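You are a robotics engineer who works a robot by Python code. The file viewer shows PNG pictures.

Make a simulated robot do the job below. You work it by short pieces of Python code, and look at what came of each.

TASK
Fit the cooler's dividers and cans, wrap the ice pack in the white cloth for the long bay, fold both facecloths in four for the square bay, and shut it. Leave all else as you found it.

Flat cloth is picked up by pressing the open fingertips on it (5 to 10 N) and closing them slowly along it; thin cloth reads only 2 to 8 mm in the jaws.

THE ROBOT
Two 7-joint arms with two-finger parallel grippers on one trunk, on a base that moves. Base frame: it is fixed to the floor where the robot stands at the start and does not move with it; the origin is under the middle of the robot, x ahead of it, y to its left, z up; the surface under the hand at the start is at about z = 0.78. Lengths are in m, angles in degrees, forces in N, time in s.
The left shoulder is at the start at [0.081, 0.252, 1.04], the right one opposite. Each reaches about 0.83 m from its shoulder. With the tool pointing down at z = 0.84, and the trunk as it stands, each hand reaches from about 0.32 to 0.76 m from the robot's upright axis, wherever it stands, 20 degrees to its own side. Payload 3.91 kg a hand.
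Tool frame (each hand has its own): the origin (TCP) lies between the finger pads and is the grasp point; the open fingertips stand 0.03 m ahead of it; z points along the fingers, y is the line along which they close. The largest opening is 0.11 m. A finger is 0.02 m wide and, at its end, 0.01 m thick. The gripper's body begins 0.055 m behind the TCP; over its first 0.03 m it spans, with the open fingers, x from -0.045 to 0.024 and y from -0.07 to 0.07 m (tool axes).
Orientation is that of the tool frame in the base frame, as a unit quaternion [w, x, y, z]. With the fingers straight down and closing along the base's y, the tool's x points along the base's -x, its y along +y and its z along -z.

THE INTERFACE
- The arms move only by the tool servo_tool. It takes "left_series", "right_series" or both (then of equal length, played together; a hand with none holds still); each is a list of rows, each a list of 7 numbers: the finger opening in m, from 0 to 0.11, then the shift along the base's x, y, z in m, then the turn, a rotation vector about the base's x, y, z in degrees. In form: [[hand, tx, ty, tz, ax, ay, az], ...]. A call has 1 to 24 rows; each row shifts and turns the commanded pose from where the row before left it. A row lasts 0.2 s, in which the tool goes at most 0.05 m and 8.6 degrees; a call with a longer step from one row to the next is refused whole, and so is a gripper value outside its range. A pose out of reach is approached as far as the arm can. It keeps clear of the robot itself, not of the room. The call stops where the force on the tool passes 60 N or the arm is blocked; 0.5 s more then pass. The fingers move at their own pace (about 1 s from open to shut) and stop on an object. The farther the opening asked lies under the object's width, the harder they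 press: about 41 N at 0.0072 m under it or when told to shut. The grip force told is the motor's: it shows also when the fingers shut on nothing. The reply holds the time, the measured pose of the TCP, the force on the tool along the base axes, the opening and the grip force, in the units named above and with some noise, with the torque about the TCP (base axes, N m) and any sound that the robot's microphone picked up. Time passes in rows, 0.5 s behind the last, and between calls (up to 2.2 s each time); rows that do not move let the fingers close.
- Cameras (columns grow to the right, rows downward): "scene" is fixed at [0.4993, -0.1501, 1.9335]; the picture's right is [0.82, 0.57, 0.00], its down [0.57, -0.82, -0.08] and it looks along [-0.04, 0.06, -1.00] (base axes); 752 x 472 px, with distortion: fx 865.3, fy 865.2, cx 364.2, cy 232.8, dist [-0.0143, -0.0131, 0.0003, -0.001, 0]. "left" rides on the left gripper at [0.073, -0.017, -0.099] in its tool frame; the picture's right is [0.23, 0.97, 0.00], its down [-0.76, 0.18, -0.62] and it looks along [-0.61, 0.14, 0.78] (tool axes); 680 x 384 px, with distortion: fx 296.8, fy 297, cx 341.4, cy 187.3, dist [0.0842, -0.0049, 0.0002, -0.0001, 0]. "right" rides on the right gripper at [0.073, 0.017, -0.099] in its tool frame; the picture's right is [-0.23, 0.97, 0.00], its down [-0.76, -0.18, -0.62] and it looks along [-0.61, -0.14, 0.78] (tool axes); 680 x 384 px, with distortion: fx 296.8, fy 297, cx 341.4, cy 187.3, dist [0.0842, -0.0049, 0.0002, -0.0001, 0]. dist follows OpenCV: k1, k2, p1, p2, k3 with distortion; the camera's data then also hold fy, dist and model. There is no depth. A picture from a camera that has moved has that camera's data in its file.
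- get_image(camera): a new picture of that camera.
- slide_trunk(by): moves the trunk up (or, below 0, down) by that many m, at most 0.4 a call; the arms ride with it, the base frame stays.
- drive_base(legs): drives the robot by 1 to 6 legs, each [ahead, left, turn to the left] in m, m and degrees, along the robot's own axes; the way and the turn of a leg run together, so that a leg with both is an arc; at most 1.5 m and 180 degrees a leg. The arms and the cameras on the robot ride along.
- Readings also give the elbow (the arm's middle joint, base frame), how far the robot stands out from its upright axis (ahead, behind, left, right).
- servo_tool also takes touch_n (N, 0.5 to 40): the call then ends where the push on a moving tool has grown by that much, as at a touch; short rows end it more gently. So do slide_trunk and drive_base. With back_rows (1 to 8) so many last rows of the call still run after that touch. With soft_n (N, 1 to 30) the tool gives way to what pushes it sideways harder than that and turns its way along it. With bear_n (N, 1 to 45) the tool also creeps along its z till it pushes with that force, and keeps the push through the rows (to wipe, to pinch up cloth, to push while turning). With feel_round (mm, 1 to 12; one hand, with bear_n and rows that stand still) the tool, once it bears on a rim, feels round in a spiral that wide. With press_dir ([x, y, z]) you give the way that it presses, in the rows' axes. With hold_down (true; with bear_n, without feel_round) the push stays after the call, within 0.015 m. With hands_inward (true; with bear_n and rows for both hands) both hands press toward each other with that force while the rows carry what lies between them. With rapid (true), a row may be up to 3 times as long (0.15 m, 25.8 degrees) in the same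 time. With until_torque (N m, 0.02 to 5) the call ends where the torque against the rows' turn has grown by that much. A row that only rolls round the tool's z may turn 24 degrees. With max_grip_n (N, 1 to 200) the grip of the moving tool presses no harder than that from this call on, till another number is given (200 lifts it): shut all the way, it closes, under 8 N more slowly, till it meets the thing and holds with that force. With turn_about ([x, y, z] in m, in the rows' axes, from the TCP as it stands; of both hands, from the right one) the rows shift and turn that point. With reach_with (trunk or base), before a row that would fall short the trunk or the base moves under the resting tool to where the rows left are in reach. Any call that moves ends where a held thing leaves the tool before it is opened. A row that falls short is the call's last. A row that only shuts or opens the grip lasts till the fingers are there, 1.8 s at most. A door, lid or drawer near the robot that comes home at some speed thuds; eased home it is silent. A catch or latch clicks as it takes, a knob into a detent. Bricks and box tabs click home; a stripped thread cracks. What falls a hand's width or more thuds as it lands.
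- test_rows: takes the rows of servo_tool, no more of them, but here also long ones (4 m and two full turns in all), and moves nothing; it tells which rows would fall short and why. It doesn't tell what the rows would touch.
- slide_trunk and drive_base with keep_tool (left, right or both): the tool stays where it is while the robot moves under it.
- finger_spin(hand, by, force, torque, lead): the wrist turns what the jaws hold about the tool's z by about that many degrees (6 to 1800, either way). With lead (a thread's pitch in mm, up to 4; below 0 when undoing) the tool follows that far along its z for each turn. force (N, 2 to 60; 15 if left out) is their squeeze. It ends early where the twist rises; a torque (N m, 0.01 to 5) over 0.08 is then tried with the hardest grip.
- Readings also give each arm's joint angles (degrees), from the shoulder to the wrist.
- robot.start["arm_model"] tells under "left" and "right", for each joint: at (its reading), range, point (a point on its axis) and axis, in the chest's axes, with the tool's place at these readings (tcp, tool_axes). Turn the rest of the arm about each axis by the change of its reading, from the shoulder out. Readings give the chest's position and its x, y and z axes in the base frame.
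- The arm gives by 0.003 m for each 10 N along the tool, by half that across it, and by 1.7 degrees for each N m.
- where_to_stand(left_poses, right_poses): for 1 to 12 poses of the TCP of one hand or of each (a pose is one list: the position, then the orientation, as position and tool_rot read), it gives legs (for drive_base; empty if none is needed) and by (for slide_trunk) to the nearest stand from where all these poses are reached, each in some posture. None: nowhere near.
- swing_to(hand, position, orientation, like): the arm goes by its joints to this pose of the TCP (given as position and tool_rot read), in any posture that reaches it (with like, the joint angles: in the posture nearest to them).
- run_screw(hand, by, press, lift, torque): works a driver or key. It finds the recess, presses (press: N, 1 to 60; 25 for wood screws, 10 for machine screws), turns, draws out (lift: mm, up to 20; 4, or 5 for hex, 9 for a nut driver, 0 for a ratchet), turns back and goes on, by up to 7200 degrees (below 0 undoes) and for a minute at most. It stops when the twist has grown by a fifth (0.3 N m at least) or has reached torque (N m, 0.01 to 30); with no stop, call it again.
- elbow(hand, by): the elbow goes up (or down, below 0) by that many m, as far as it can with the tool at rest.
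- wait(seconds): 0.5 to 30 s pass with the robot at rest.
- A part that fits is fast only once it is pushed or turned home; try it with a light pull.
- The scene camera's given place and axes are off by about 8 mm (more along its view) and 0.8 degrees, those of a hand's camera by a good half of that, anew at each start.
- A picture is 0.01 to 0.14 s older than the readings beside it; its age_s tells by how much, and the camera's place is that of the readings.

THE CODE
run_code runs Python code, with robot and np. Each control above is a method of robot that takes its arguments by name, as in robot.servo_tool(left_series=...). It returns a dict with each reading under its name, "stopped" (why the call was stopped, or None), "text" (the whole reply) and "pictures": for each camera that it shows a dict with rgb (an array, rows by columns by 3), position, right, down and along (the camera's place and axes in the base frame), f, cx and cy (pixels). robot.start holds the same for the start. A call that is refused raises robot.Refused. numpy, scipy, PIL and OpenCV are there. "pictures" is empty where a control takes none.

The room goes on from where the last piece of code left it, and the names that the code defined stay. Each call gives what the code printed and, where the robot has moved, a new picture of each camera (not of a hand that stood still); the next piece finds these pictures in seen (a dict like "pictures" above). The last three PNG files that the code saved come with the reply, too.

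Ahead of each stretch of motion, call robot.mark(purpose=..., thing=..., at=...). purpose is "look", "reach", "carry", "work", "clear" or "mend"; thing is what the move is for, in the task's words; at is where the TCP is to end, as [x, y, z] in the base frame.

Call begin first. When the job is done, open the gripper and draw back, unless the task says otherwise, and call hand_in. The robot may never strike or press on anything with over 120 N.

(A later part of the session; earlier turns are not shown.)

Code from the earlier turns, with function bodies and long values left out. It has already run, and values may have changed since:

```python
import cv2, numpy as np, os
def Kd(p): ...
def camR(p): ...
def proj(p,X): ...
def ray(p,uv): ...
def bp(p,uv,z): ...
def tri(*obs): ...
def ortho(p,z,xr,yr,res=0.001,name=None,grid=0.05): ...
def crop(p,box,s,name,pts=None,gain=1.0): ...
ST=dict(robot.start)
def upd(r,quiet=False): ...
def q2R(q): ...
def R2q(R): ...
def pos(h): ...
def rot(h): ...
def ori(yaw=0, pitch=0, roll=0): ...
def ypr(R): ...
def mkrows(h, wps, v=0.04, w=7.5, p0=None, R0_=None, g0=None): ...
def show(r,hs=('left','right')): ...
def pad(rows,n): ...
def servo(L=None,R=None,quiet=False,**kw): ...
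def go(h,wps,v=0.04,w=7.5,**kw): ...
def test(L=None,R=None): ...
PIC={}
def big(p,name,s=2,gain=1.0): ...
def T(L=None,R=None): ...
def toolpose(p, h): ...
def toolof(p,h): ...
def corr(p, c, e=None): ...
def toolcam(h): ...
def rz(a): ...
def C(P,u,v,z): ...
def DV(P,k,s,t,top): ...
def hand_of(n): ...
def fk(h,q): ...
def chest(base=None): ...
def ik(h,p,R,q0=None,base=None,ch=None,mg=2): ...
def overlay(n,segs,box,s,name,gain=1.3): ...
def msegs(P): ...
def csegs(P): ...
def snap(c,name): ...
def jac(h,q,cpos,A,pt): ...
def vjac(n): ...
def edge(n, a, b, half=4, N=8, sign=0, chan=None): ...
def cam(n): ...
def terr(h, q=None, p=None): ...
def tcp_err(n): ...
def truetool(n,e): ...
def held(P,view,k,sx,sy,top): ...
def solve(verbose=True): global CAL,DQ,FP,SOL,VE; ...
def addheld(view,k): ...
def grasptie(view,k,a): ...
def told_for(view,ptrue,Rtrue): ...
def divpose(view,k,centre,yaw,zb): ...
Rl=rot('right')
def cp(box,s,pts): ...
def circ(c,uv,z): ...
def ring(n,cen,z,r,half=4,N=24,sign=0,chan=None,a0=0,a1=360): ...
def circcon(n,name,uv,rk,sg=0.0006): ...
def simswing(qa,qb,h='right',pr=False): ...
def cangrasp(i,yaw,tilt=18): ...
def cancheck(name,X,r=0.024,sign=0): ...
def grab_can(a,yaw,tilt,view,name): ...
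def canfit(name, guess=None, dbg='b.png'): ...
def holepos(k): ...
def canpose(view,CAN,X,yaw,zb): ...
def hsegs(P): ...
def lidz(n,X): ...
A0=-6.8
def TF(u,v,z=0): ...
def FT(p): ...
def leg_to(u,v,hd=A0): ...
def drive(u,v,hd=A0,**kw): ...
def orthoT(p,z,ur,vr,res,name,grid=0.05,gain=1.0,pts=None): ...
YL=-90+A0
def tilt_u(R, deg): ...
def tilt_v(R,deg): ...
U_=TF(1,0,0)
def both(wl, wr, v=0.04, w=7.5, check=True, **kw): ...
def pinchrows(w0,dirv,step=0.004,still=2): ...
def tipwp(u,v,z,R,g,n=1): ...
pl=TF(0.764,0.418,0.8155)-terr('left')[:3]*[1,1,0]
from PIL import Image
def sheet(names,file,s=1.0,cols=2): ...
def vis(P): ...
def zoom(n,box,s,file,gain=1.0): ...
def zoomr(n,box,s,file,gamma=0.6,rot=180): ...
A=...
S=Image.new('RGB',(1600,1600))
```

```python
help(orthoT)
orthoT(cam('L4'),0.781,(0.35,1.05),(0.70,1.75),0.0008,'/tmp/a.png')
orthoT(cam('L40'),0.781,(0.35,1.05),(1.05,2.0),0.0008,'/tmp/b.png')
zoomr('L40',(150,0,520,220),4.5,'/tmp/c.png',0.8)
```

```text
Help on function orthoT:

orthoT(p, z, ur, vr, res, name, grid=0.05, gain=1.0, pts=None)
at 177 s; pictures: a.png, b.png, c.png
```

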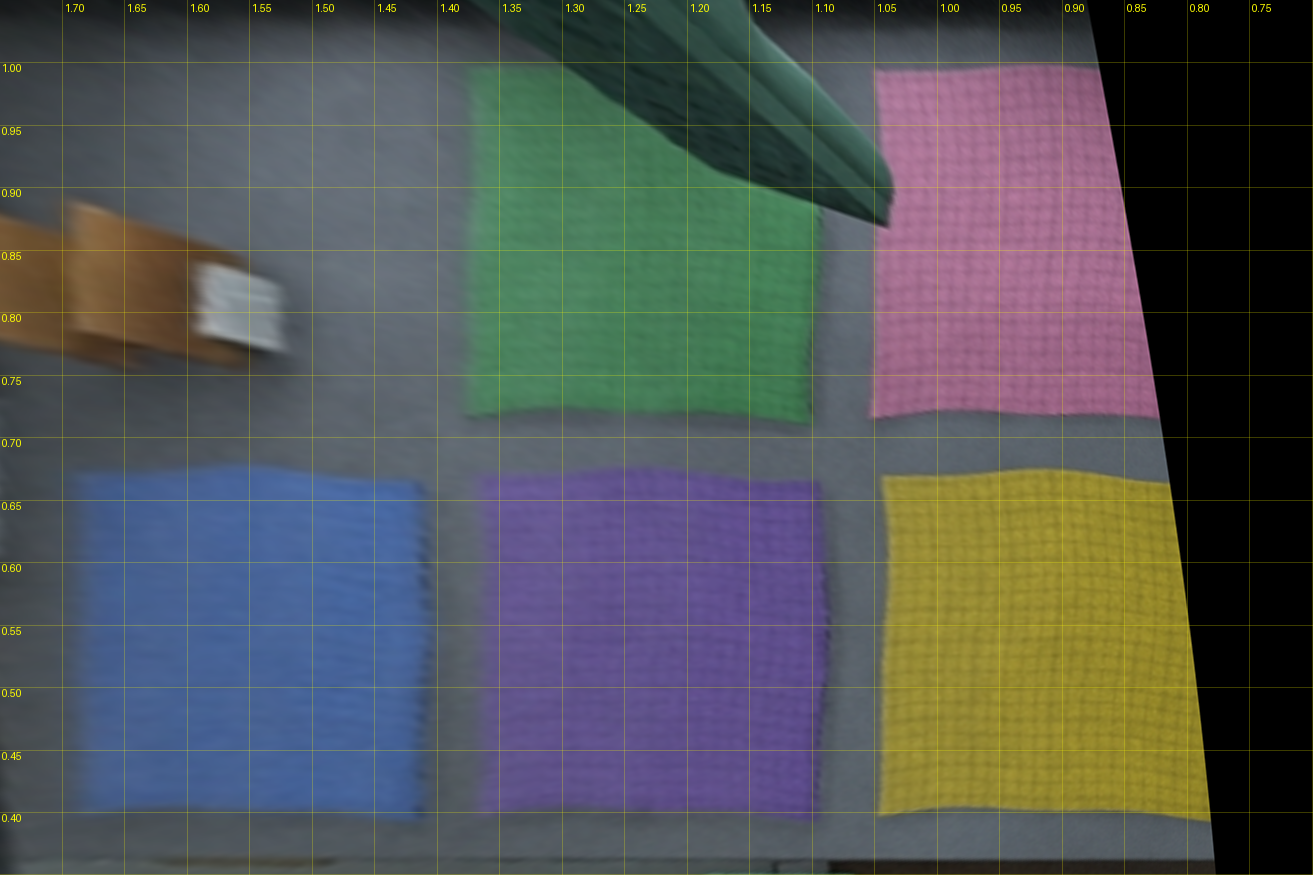

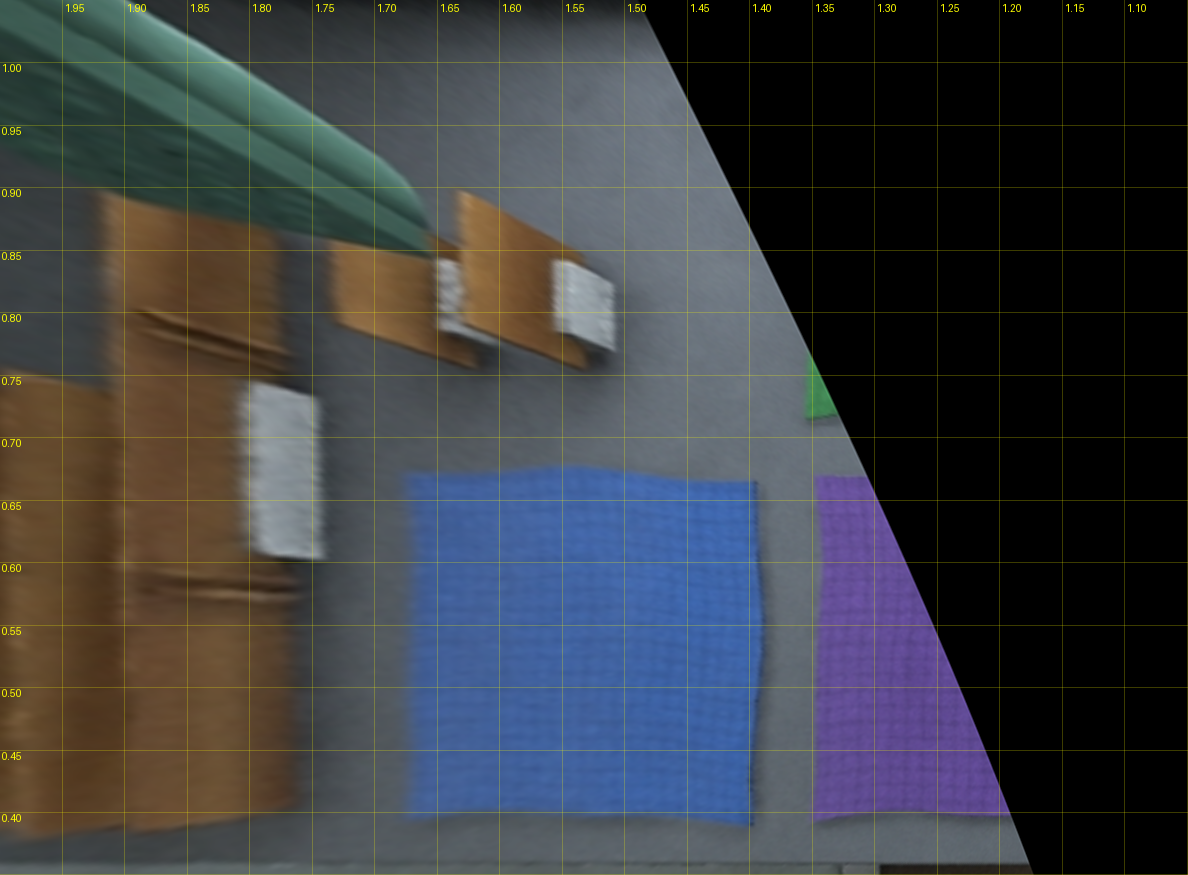

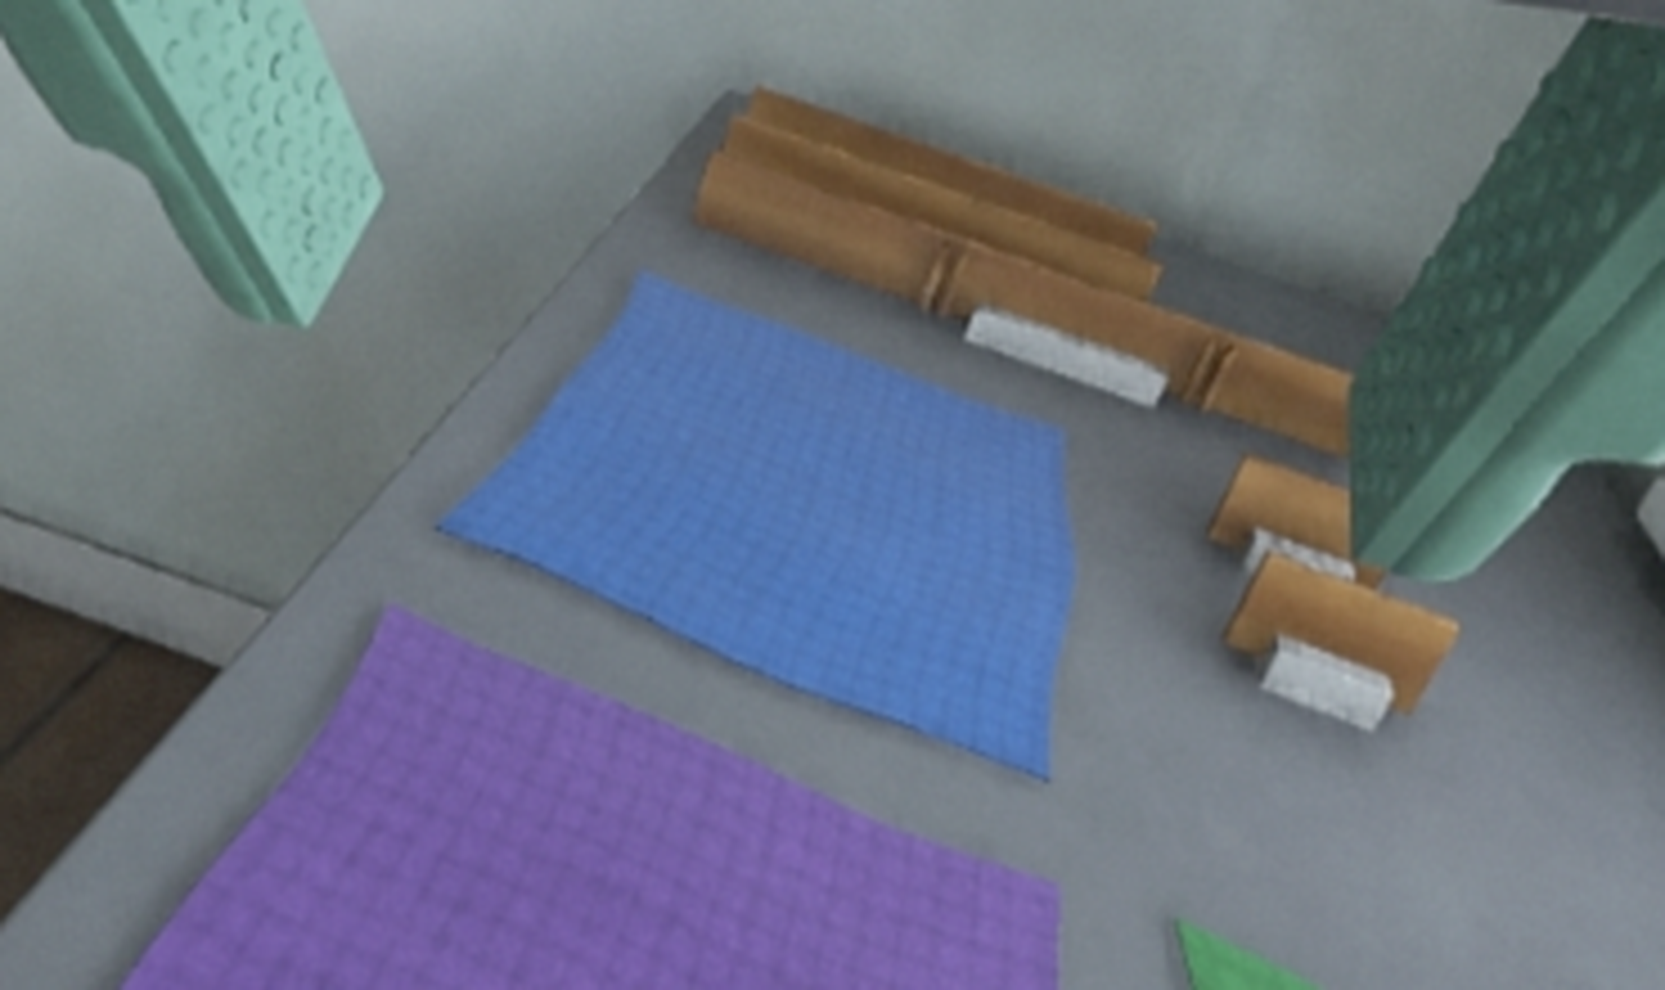

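```python
help(mkrows); help(go); help(both); help(drive)
print(A0, FT(pos('right')), FT(pos('left')))
Rr=ori(-6.8+35,15,0)
pr=TF(0.23,-0.25,0.98)
rows=mkrows('right',[(TF(0.45,-0.21,1.02),ori(-6.8+15,6,0),0.11),(pr,Rr,0.11)],v=0.045,w=8)
print(len(rows)); print(T(None,rows))
print(ik('right',pr,Rr,ST['right_joint angles'],ST['robot x, y, heading']))
```

```text
Help on function mkrows:

mkrows(h, wps, v=0.04, w=7.5, p0=None, R0_=None, g0=None)

Help on function go:

go(h, wps, v=0.04, w=7.5, **kw)

Help on function both:

both(wl, wr, v=0.04, w=7.5, check=True, **kw)

Help on function drive:

drive(u, v, hd=-6.8, **kw)

-6.8 [ 0.67878618 -0.13860403  1.0268    ] [0.55996145 0.62056703 1.1593    ]
12
every row is in reach
(array([ 135. ,  144.4,  -66.1,  119.2,  111.1, -113. ,  -53.7]), 0.0, 0.0, array([-0.05 , -0.135,  1.001]))
at 177 s; pictures: scene
```

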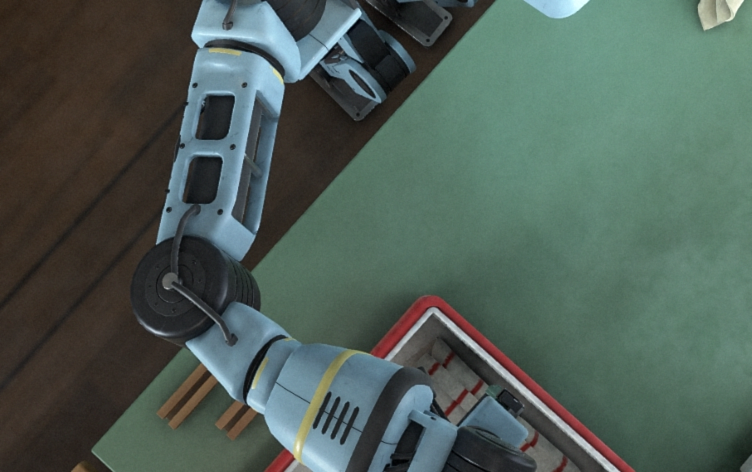

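```python
Rr=ori(-6.8+12,15,0); pr=TF(0.47,-0.12,1.0)
print(ik('right',pr,Rr,ST['right_joint angles'],ST['robot x, y, heading']))
rows=mkrows('right',[(pr,Rr,0.11)],v=0.045,w=8)
t=T(None,rows); print(len(rows),t)
if 'every' in t:
    robot.mark(purpose='look',thing='facecloths',at=[float(x) for x in TF(0.24,0.08,1.0)])
    servo(None,rows)
    drive(-0.095,0.525)
    snap('right','R61'); snap('left','L61'); snap('scene','S61')
    zoomr('R61',(0,0,680,300),2.5,'/tmp/a.png',0.55)
```

```text
(array([ 154.1,  100.8,  -86. ,  130.4,  103.5, -105.2,   20.4]), 0.0, 0.0, array([ 0.157, -0.277,  1.025]))
5 every row is in reach
t 178.5 stopped: None
  right [ 0.4528 -0.1735  0.9991] ypr [ 5.3 14.9 -0.5] F [0.1, 0.1, 0.2] T [-0.02, 0.01, 0.0] w 0.1101 gf 0.0 
    q [147.9, 100.8, -80.6, 130.9, 103.5, -103.9, 20.4] elb [0.1549, -0.2771, 1.0309]
   right joints allow a turn about the tool's z of [150.0, -190.0]
t 181.2 stopped: None
  left [0.4243 0.7747 1.1594] ypr [-37.7  47.8  -0.3] F [0.4, 0.0, -0.1] T [0.0, 0.02, -0.03] w 0.1101 gf 0.2 
    q [149.5, 76.4, -65.3, 124.7, 106.3, -81.8, 25.6] elb [0.205, 1.0791, 1.0969]
  right [0.2488 0.0498 0.9998] ypr [ 5.4 14.8 -0.4] F [0.2, 0.3, 0.0] T [-0.06, 0.02, -0.01] w 0.1101 gf 0.0 
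    q [147.8, 100.6, -80.6, 130.5, 103.7, -104.1, 20.3] elb [-0.049, -0.0531, 1.031]
leg [-0.23   0.199  0.   ] base [-0.0297, 0.5319, -6.6] uv [-0.0925  0.5246  0.    ] chest [0.0337, 0.5261, 1.051]
at 181 s; pictures: scene, right, left, a.png
```

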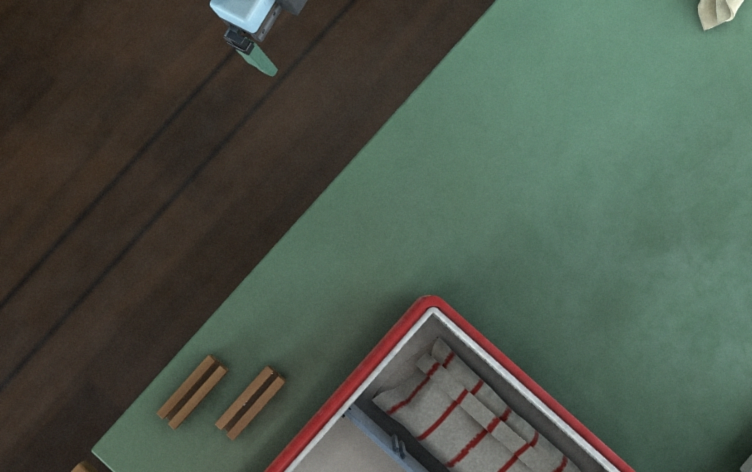

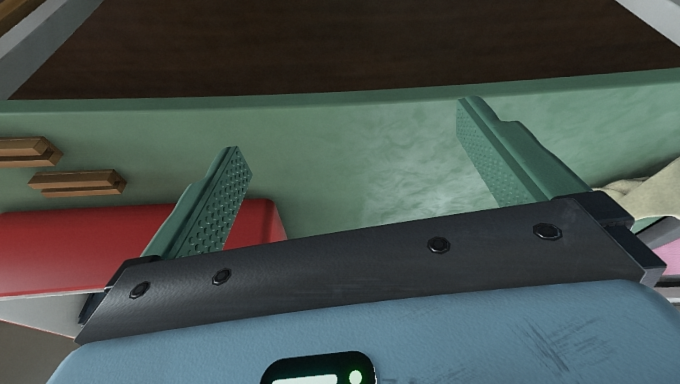

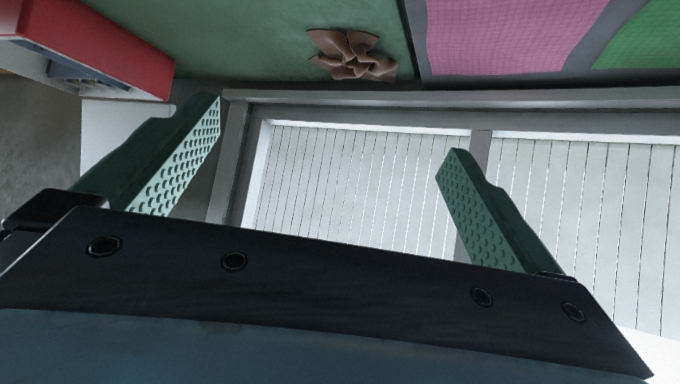

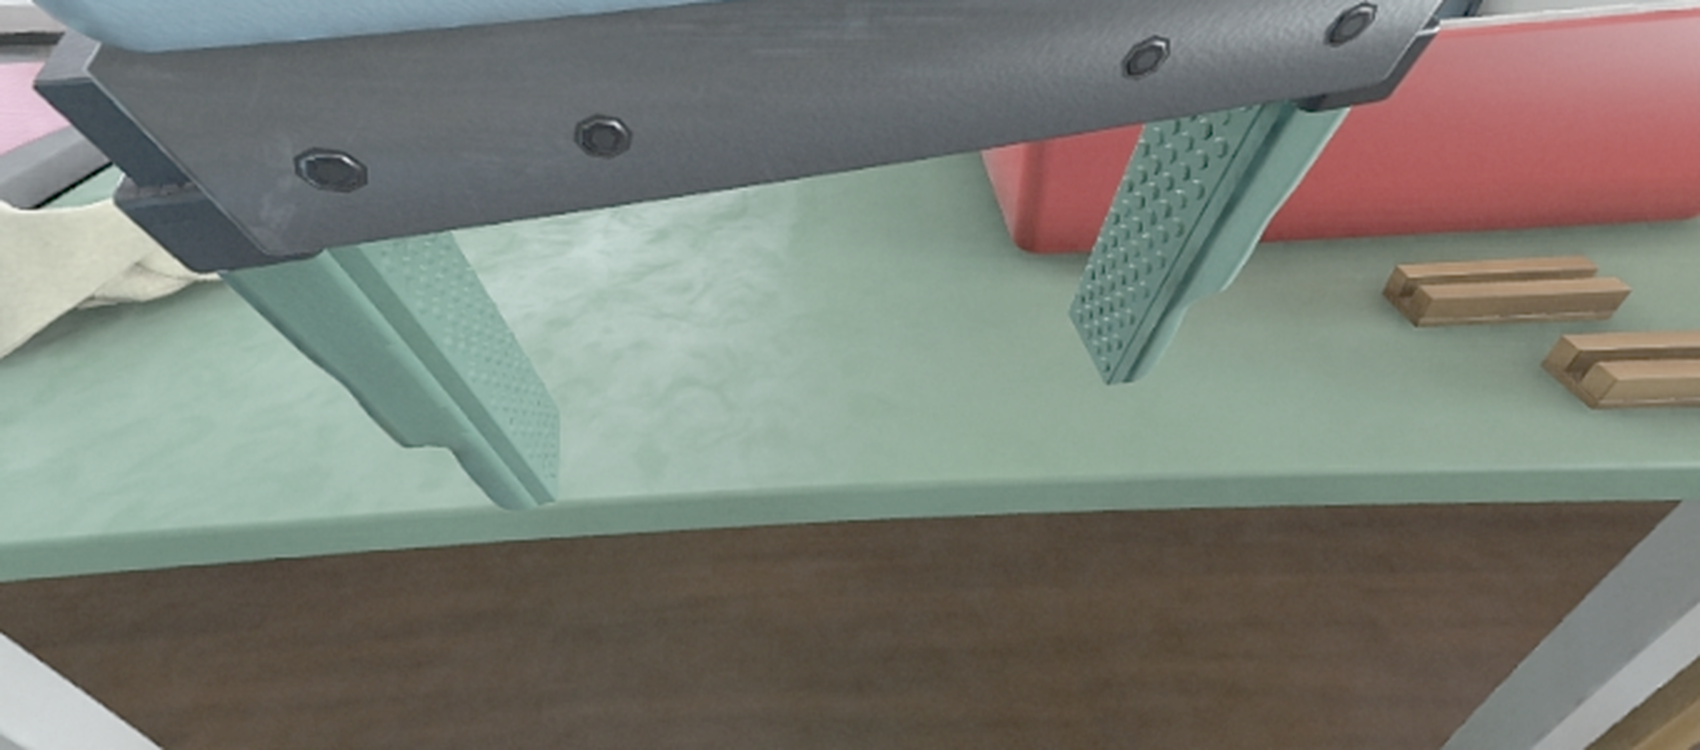

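```python
orthoT(cam('S1'),0.781,(0.30,1.08),(-0.55,0.80),0.001,'/tmp/a.png')
orthoT(cam('L1'),0.781,(0.30,1.08),(0.0,1.35),0.001,'/tmp/b.png')
orthoT(cam('R33'),0.781,(0.30,1.08),(-1.9,-0.55),0.001,'/tmp/c.png')
```

```text
at 181 s; pictures: a.png, b.png, c.png
```

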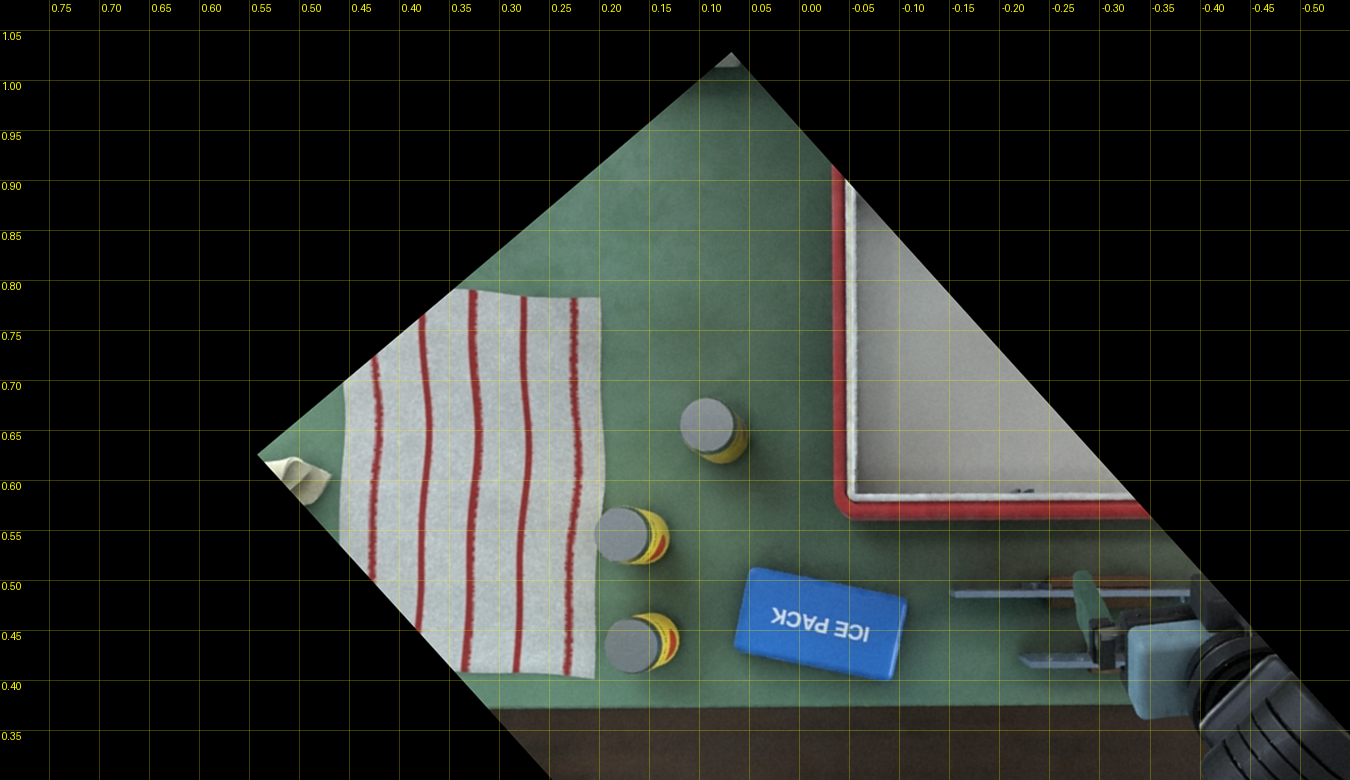

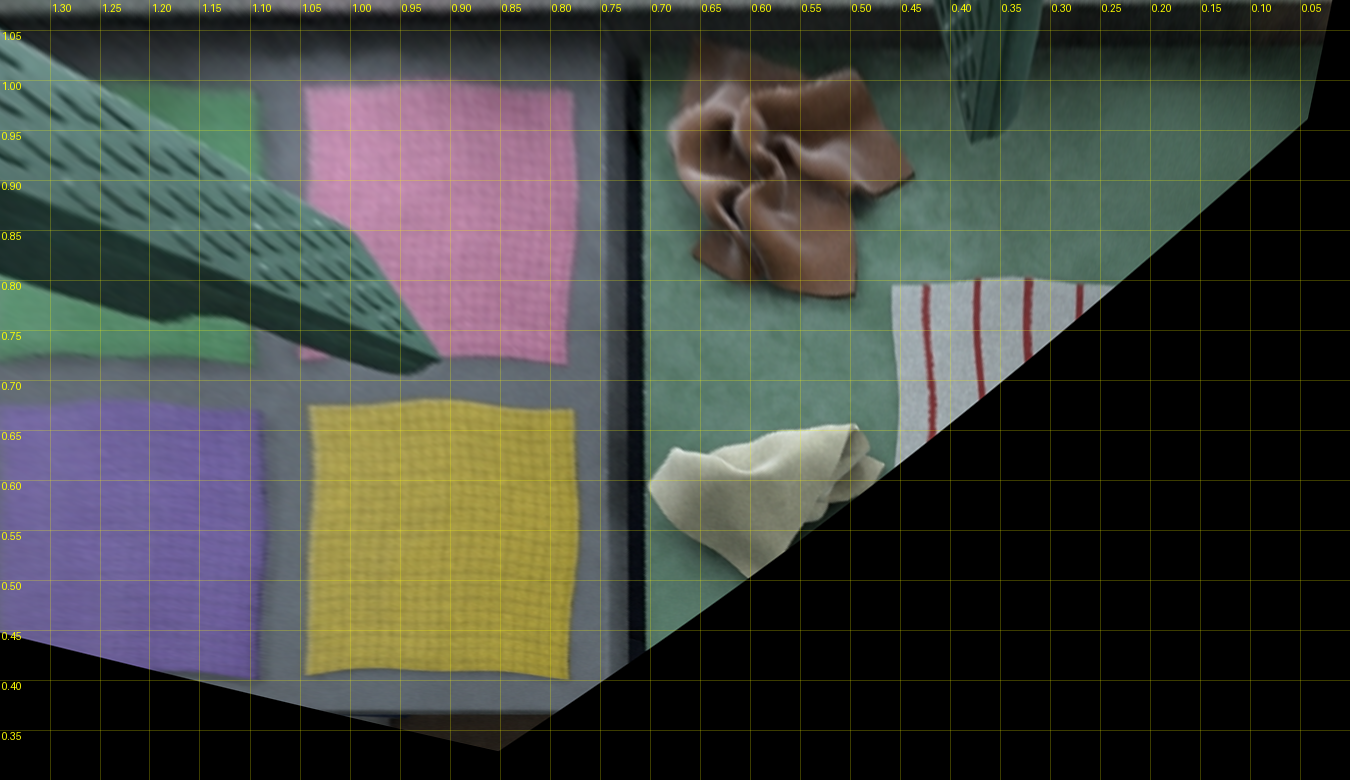

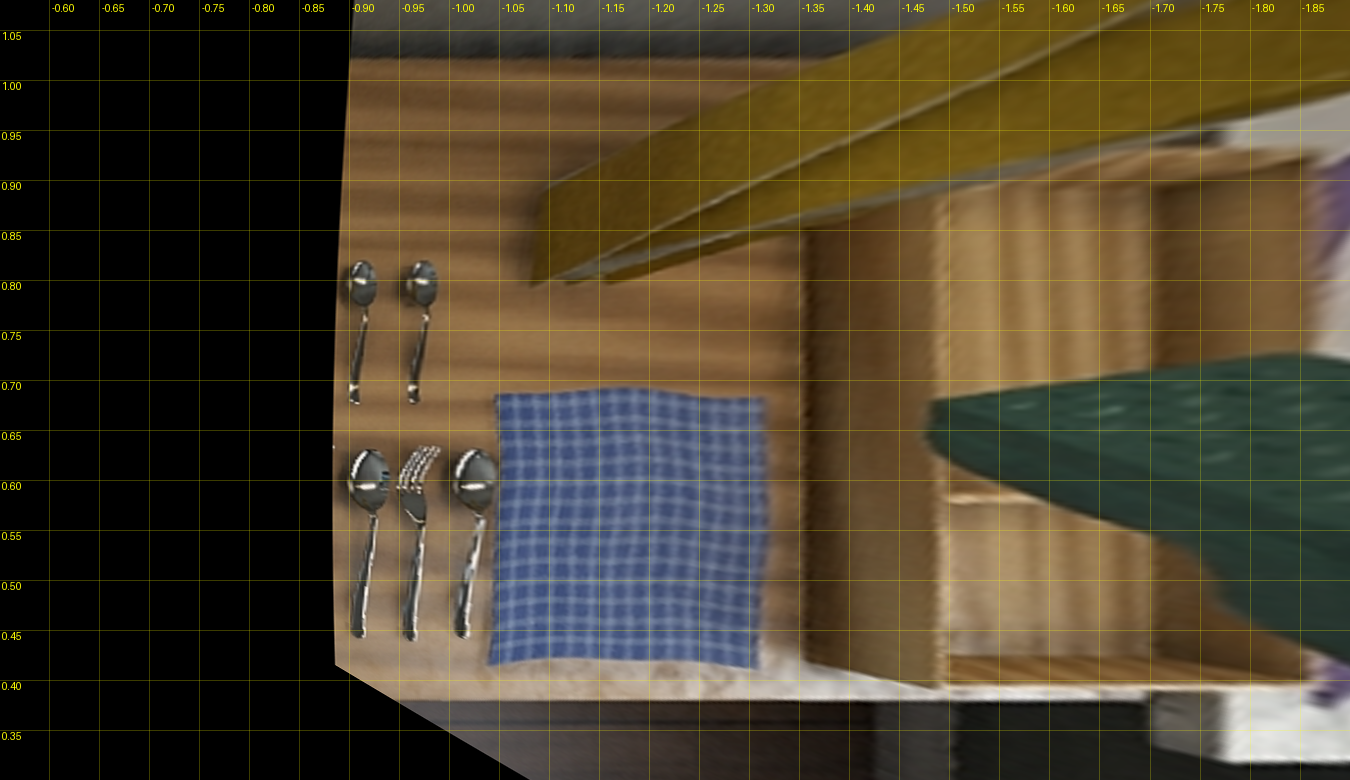

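```python
c=cam('S60')
for nm,px,z in [('foot1',(715/2,240/2),0.1),('foot1b',(715/2,240/2),0.2),('foot2',(858/2,92/2),0.1),('foot2',(903/2,38/2),0.1),('knee',(830/2,135/2),0.45),('knee',(830/2,135/2),0.6),('knee',(770/2,200/2),0.45)]:
    print(nm,z,FT(bp(c,px,z)).round(3))
c=cam('R61')
for nm,px in [('leg R top',(8,98)),('leg R',(100,5)),('legL',(625,5)),('legL top',(678,40))]:
    p=PIC['R61']; 
    a=bp(c,px,0.5); o=np.array(p['position']); d=FT(a)-FT(o); t=(0.40-FT(o)[0])/d[0]; print(nm,(FT(o)+t*d).round(3))
print(ST['stands out'])
import inspect
print(pinchrows(0.04,U_,0.0045,3))
zoom('L1',(300,0,480,100),8,'/tmp/a.png'); zoom('R25',(520,140,680,240),8,'/tmp/b.png'); zoom('R61',(560,140,680,240),8,'/tmp/c.png')
```

```text
foot1 0.1 [0.244 0.164 0.1  ]
foot1b 0.2 [0.259 0.15  0.2  ]
foot2 0.1 [0.25  0.385 0.1  ]
foot2 0.1 [0.246 0.461 0.1  ]
knee 0.45 [0.308 0.248 0.45 ]
knee 0.6 [0.328 0.213 0.6  ]
knee 0.45 [0.307 0.172 0.45 ]
leg R top [ 0.4   -0.353  0.71 ]
leg R [ 0.4   -0.355  0.431]
legL [0.4   0.571 0.535]
legL top [0.4   0.574 0.652]
[0.48, 0.32, 0.64, 0.65]
[[0.04, 0, 0, 0, 0, 0, 0], [0.04, 0, 0, 0, 0, 0, 0], [0.04, 0, 0, 0, 0, 0, 0], [0.0355, 0.002234172393239708, -0.0002664089286896271, 0, 0, 0, 0], [0.031, 0.002234172393239708, -0.0002664089286896271, 0, 0, 0, 0], [0.0265, 0.002234172393239708, -0.0002664089286896271, 0, 0, 0, 0], [0.022, 0.002234172393239708, -0.0002664089286896271, 0, 0, 0, 0], [0.0175, 0.002234172393239708, -0.0002664089286896271, 0, 0, 0, 0], [0.013, 0.002234172393239708, -0.0002664089286896271, 0, 0, 0, 0], [0.0, 0.004964827540532686, -0.0005920198415325049, 0, 0, 0, 0], [0.0, 0, 0, 0, 0, 0, 0]]
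at 181 s; pictures: a.png, b.png, c.png
```

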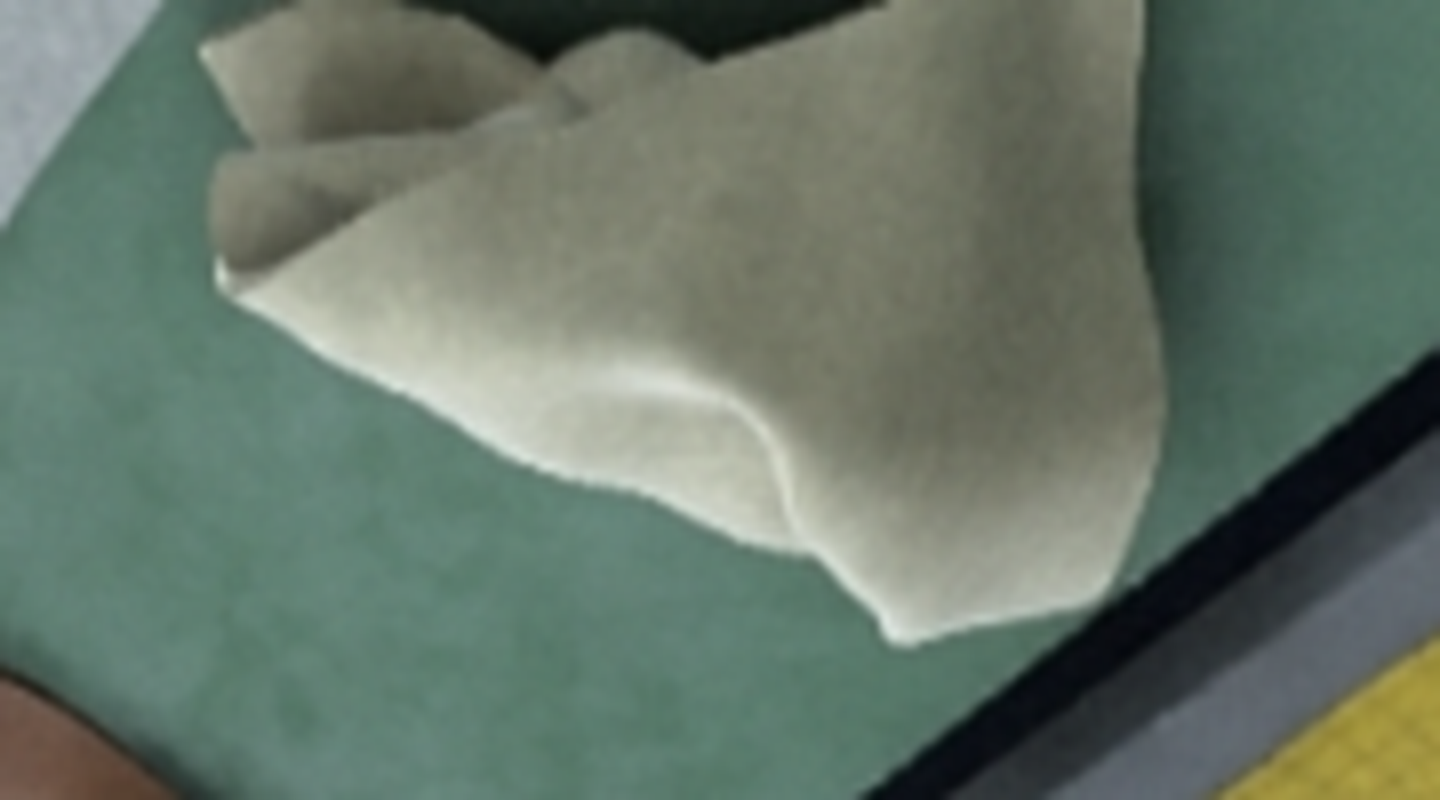

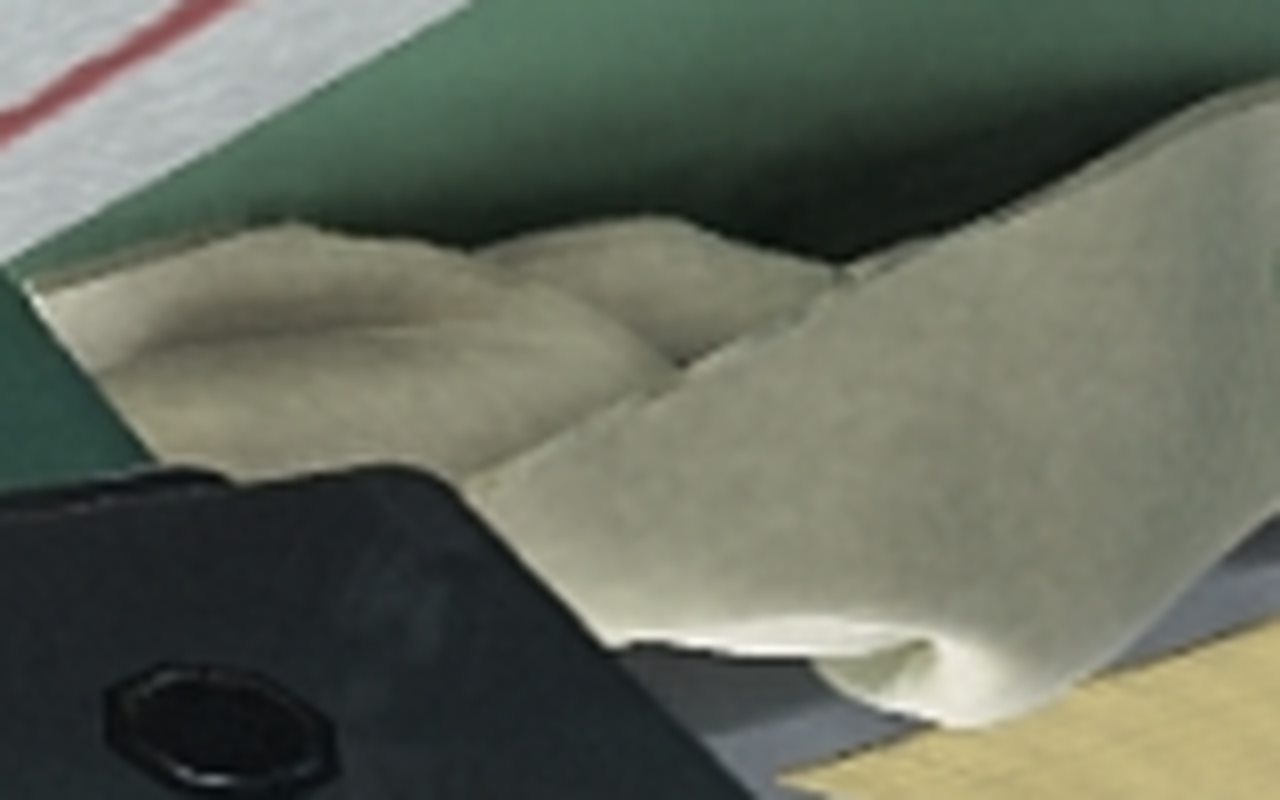

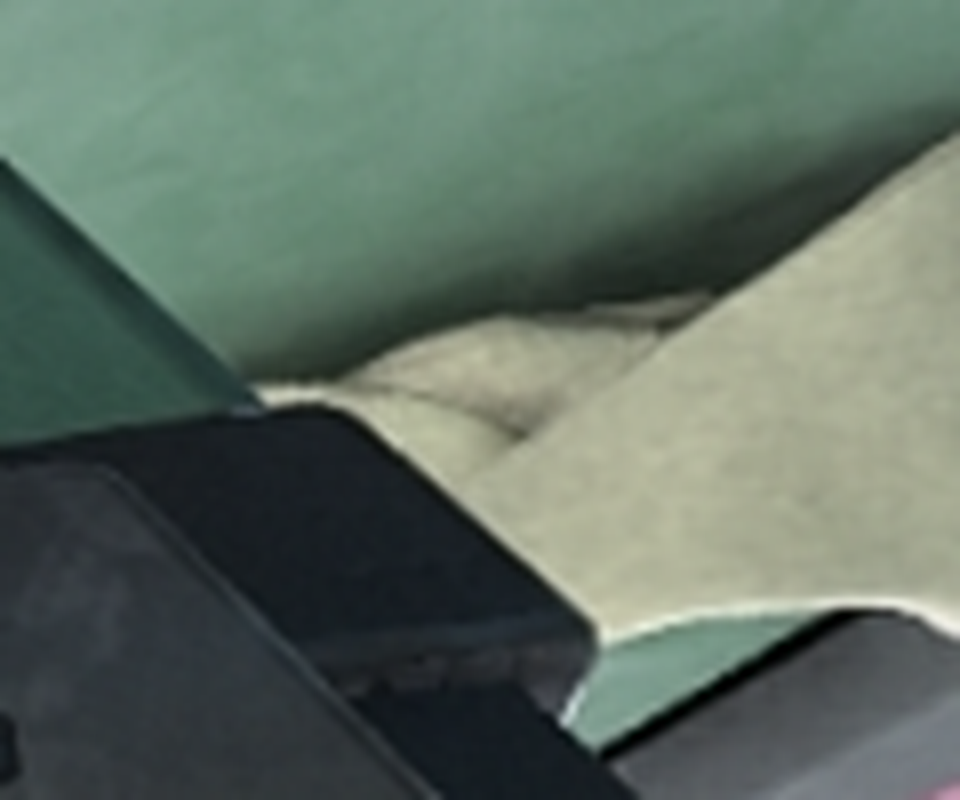

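```python
P=tri([(cam('L1'),(390,48)),(cam('R25'),(628.7,216.9))]) if True else None
print(P)
robot.mark(purpose='reach',thing='facecloth',at=[float(x) for x in TF(0.49,0.465,1.0)])
drive(0.16,0.91)
Rr=ori(40,0,0); pr=TF(0.565,0.59,0.925)
print(ik('right',pr,Rr,ST['right_joint angles'],ST['robot x, y, heading']))
Rl=ori(YL,0,0); pl=TF(0.536,1.01,0.93)
print(ik('left',pl,Rl,ST['left_joint angles'],ST['robot x, y, heading']))
snap('right','R62'); snap('left','L62')
```

```text
Traceback (most recent call last):
  File "code93", line 2, in <module>
    P=tri([(cam('L1'),(390,48)),(cam('R25'),(628.7,216.9))]) if True else None
      ~~~^^^^^^^^^^^^^^^^^^^^^^^^^^^^^^^^^^^^^^^^^^^^^^^^^^^
  File "code2", line 30, in tri
    v=ray(p,uv)[0]; M=np.eye(3)-np.outer(v,v); A+=M; b+=M@p['position']; L.append((M,p['position']))
      ~~~^^^^^^
  File "code2", line 19, in ray
    K,d=Kd(p)
        ~~^^^
  File "code2", line 5, in Kd
    return np.array([[p['f'],0,p['cx']],[0,p.get('fy',p['f']),p['cy']],[0,0,1.]]), np.array(p.get('dist',np.zeros(5)),float)
                      ~^^^^^
TypeError: tuple indices must be integers or slices, not str
at 181 s; pictures: none, as the robot has not moved
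```

```python
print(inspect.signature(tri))
res=tri((cam('L1'),(390,48)),(cam('R25'),(628.7,216.9)))
print(res)
robot.mark(purpose='reach',thing='facecloth',at=[float(x) for x in TF(0.49,0.465,1.0)])
drive(0.16,0.91)
Rr=ori(40,0,0); pr=TF(0.565,0.59,0.925)
print(ik('right',pr,Rr,ST['right_joint angles'],ST['robot x, y, heading']))
Rl=ori(YL,0,0); pl=TF(0.536,1.01,0.93)
print(ik('left',pl,Rl,ST['left_joint angles'],ST['robot x, y, heading']))
snap('right','R62'); snap('left','L62')
```

```text
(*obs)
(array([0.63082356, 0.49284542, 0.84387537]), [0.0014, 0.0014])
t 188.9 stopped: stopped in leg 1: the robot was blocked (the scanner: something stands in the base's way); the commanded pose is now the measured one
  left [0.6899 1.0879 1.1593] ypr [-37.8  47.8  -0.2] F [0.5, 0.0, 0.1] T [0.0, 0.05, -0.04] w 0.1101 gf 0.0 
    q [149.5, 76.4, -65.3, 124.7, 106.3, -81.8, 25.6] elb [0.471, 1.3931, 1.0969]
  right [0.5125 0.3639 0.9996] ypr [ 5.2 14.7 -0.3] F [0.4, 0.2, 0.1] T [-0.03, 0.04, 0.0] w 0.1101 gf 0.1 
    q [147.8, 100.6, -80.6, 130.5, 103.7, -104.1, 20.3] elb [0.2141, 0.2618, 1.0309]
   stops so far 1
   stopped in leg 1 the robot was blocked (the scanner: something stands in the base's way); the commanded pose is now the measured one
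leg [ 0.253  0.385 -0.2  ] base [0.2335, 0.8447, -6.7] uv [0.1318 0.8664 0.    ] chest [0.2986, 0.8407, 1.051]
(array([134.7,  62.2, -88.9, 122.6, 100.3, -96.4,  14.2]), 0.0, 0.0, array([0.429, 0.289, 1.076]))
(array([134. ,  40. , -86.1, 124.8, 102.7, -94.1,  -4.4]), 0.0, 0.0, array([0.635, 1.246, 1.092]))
at 189 s; pictures: scene, right, left
```

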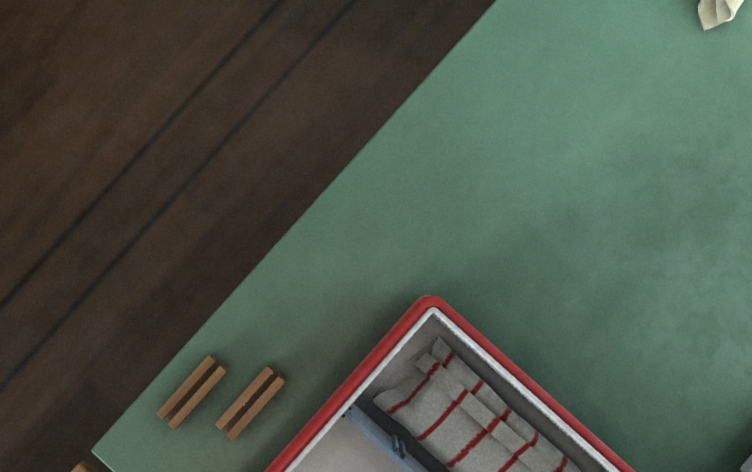

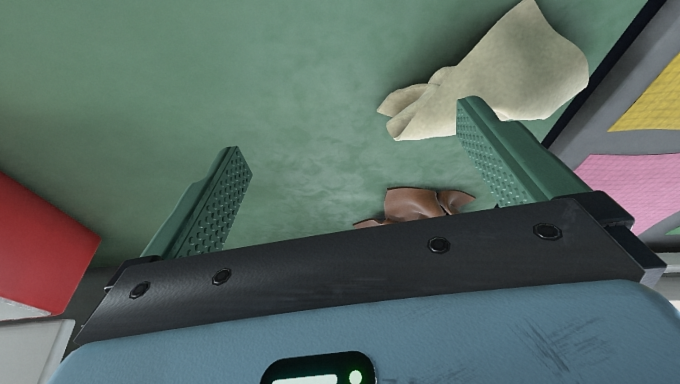

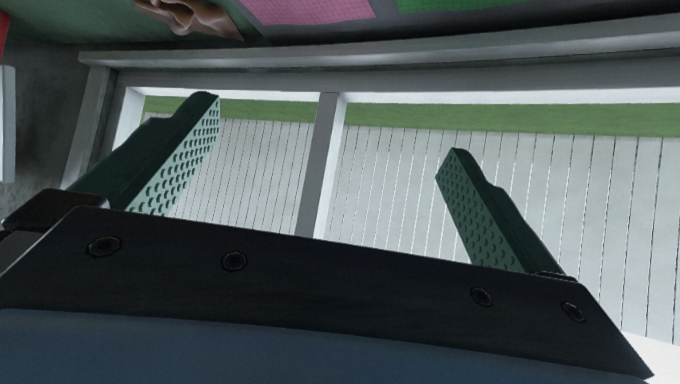

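```python
zoom('R62',(360,0,620,160),6,'/tmp/a.png')
Rr=ori(50,0,0)
wl=[(TF(0.538,1.005,0.94),ori(YL,0,0),0.04)]
wr=[(TF(0.52,0.52,0.94),ori(30,5,0),0.05),(TF(0.562,0.595,0.895),Rr,0.015)]
robot.mark(purpose='look',thing='facecloth',at=[float(x) for x in TF(0.562,0.595,0.87)])
both(wl,wr,v=0.04,w=8)
print(FT(pos('right')),FT(pos('left')))
snap('right','R63'); snap('left','L63')
rows=[[0.015,0,0,-0.004,0,0,0]]*14
servo(None,rows,touch_n=2.0)
print(FT(pos('right')))
snap('right','R64')
sheet(['R63','R64'],'/tmp/b.png',1.4)
```

```text
t 191.3 stopped: None
  left [0.6522 0.9342 0.9396] ypr [-96.8  -0.2  -0. ] F [0.3, -0.1, 0.2] T [0.03, 0.05, 0.01] w 0.0402 gf 0.0 
    q [135.2, 38.8, -85.4, 123.7, 104.1, -94.9, -4.1] elb [0.6379, 1.2399, 1.097]
  right [0.5773 0.4548 0.9396] ypr [29.9  4.9  0. ] F [0.2, 0.3, 0.1] T [-0.05, 0.03, -0.01] w 0.0501 gf 0.0 
    q [138.8, 80.4, -87.9, 130.2, 101.9, -96.5, 14.3] elb [0.3281, 0.258, 1.062]
   left joints allow a turn about the tool's z of [170.0, -180.0]
   right joints allow a turn about the tool's z of [150.0, -180.0]
   stops so far 1
[0.51938886 0.51995532 0.9396    ] [0.53699912 1.00485145 0.9396    ]
t 194.5 stopped: None
  right [0.5773 0.4551 0.8835] ypr [29.9  5.  -0. ] F [0.3, 0.2, 0.3] T [-0.04, 0.04, 0.01] w 0.015 gf 0.0 
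    q [131.4, 82.1, -91.3, 132.6, 94.0, -89.2, 13.9] elb [0.3209, 0.256, 1.048]
   right joints allow a turn about the tool's z of [150.0, -180.0]
   stops so far 1
[0.51935334 0.52025321 0.8835    ]
at 195 s; pictures: scene, right, left, a.png, b.png
```

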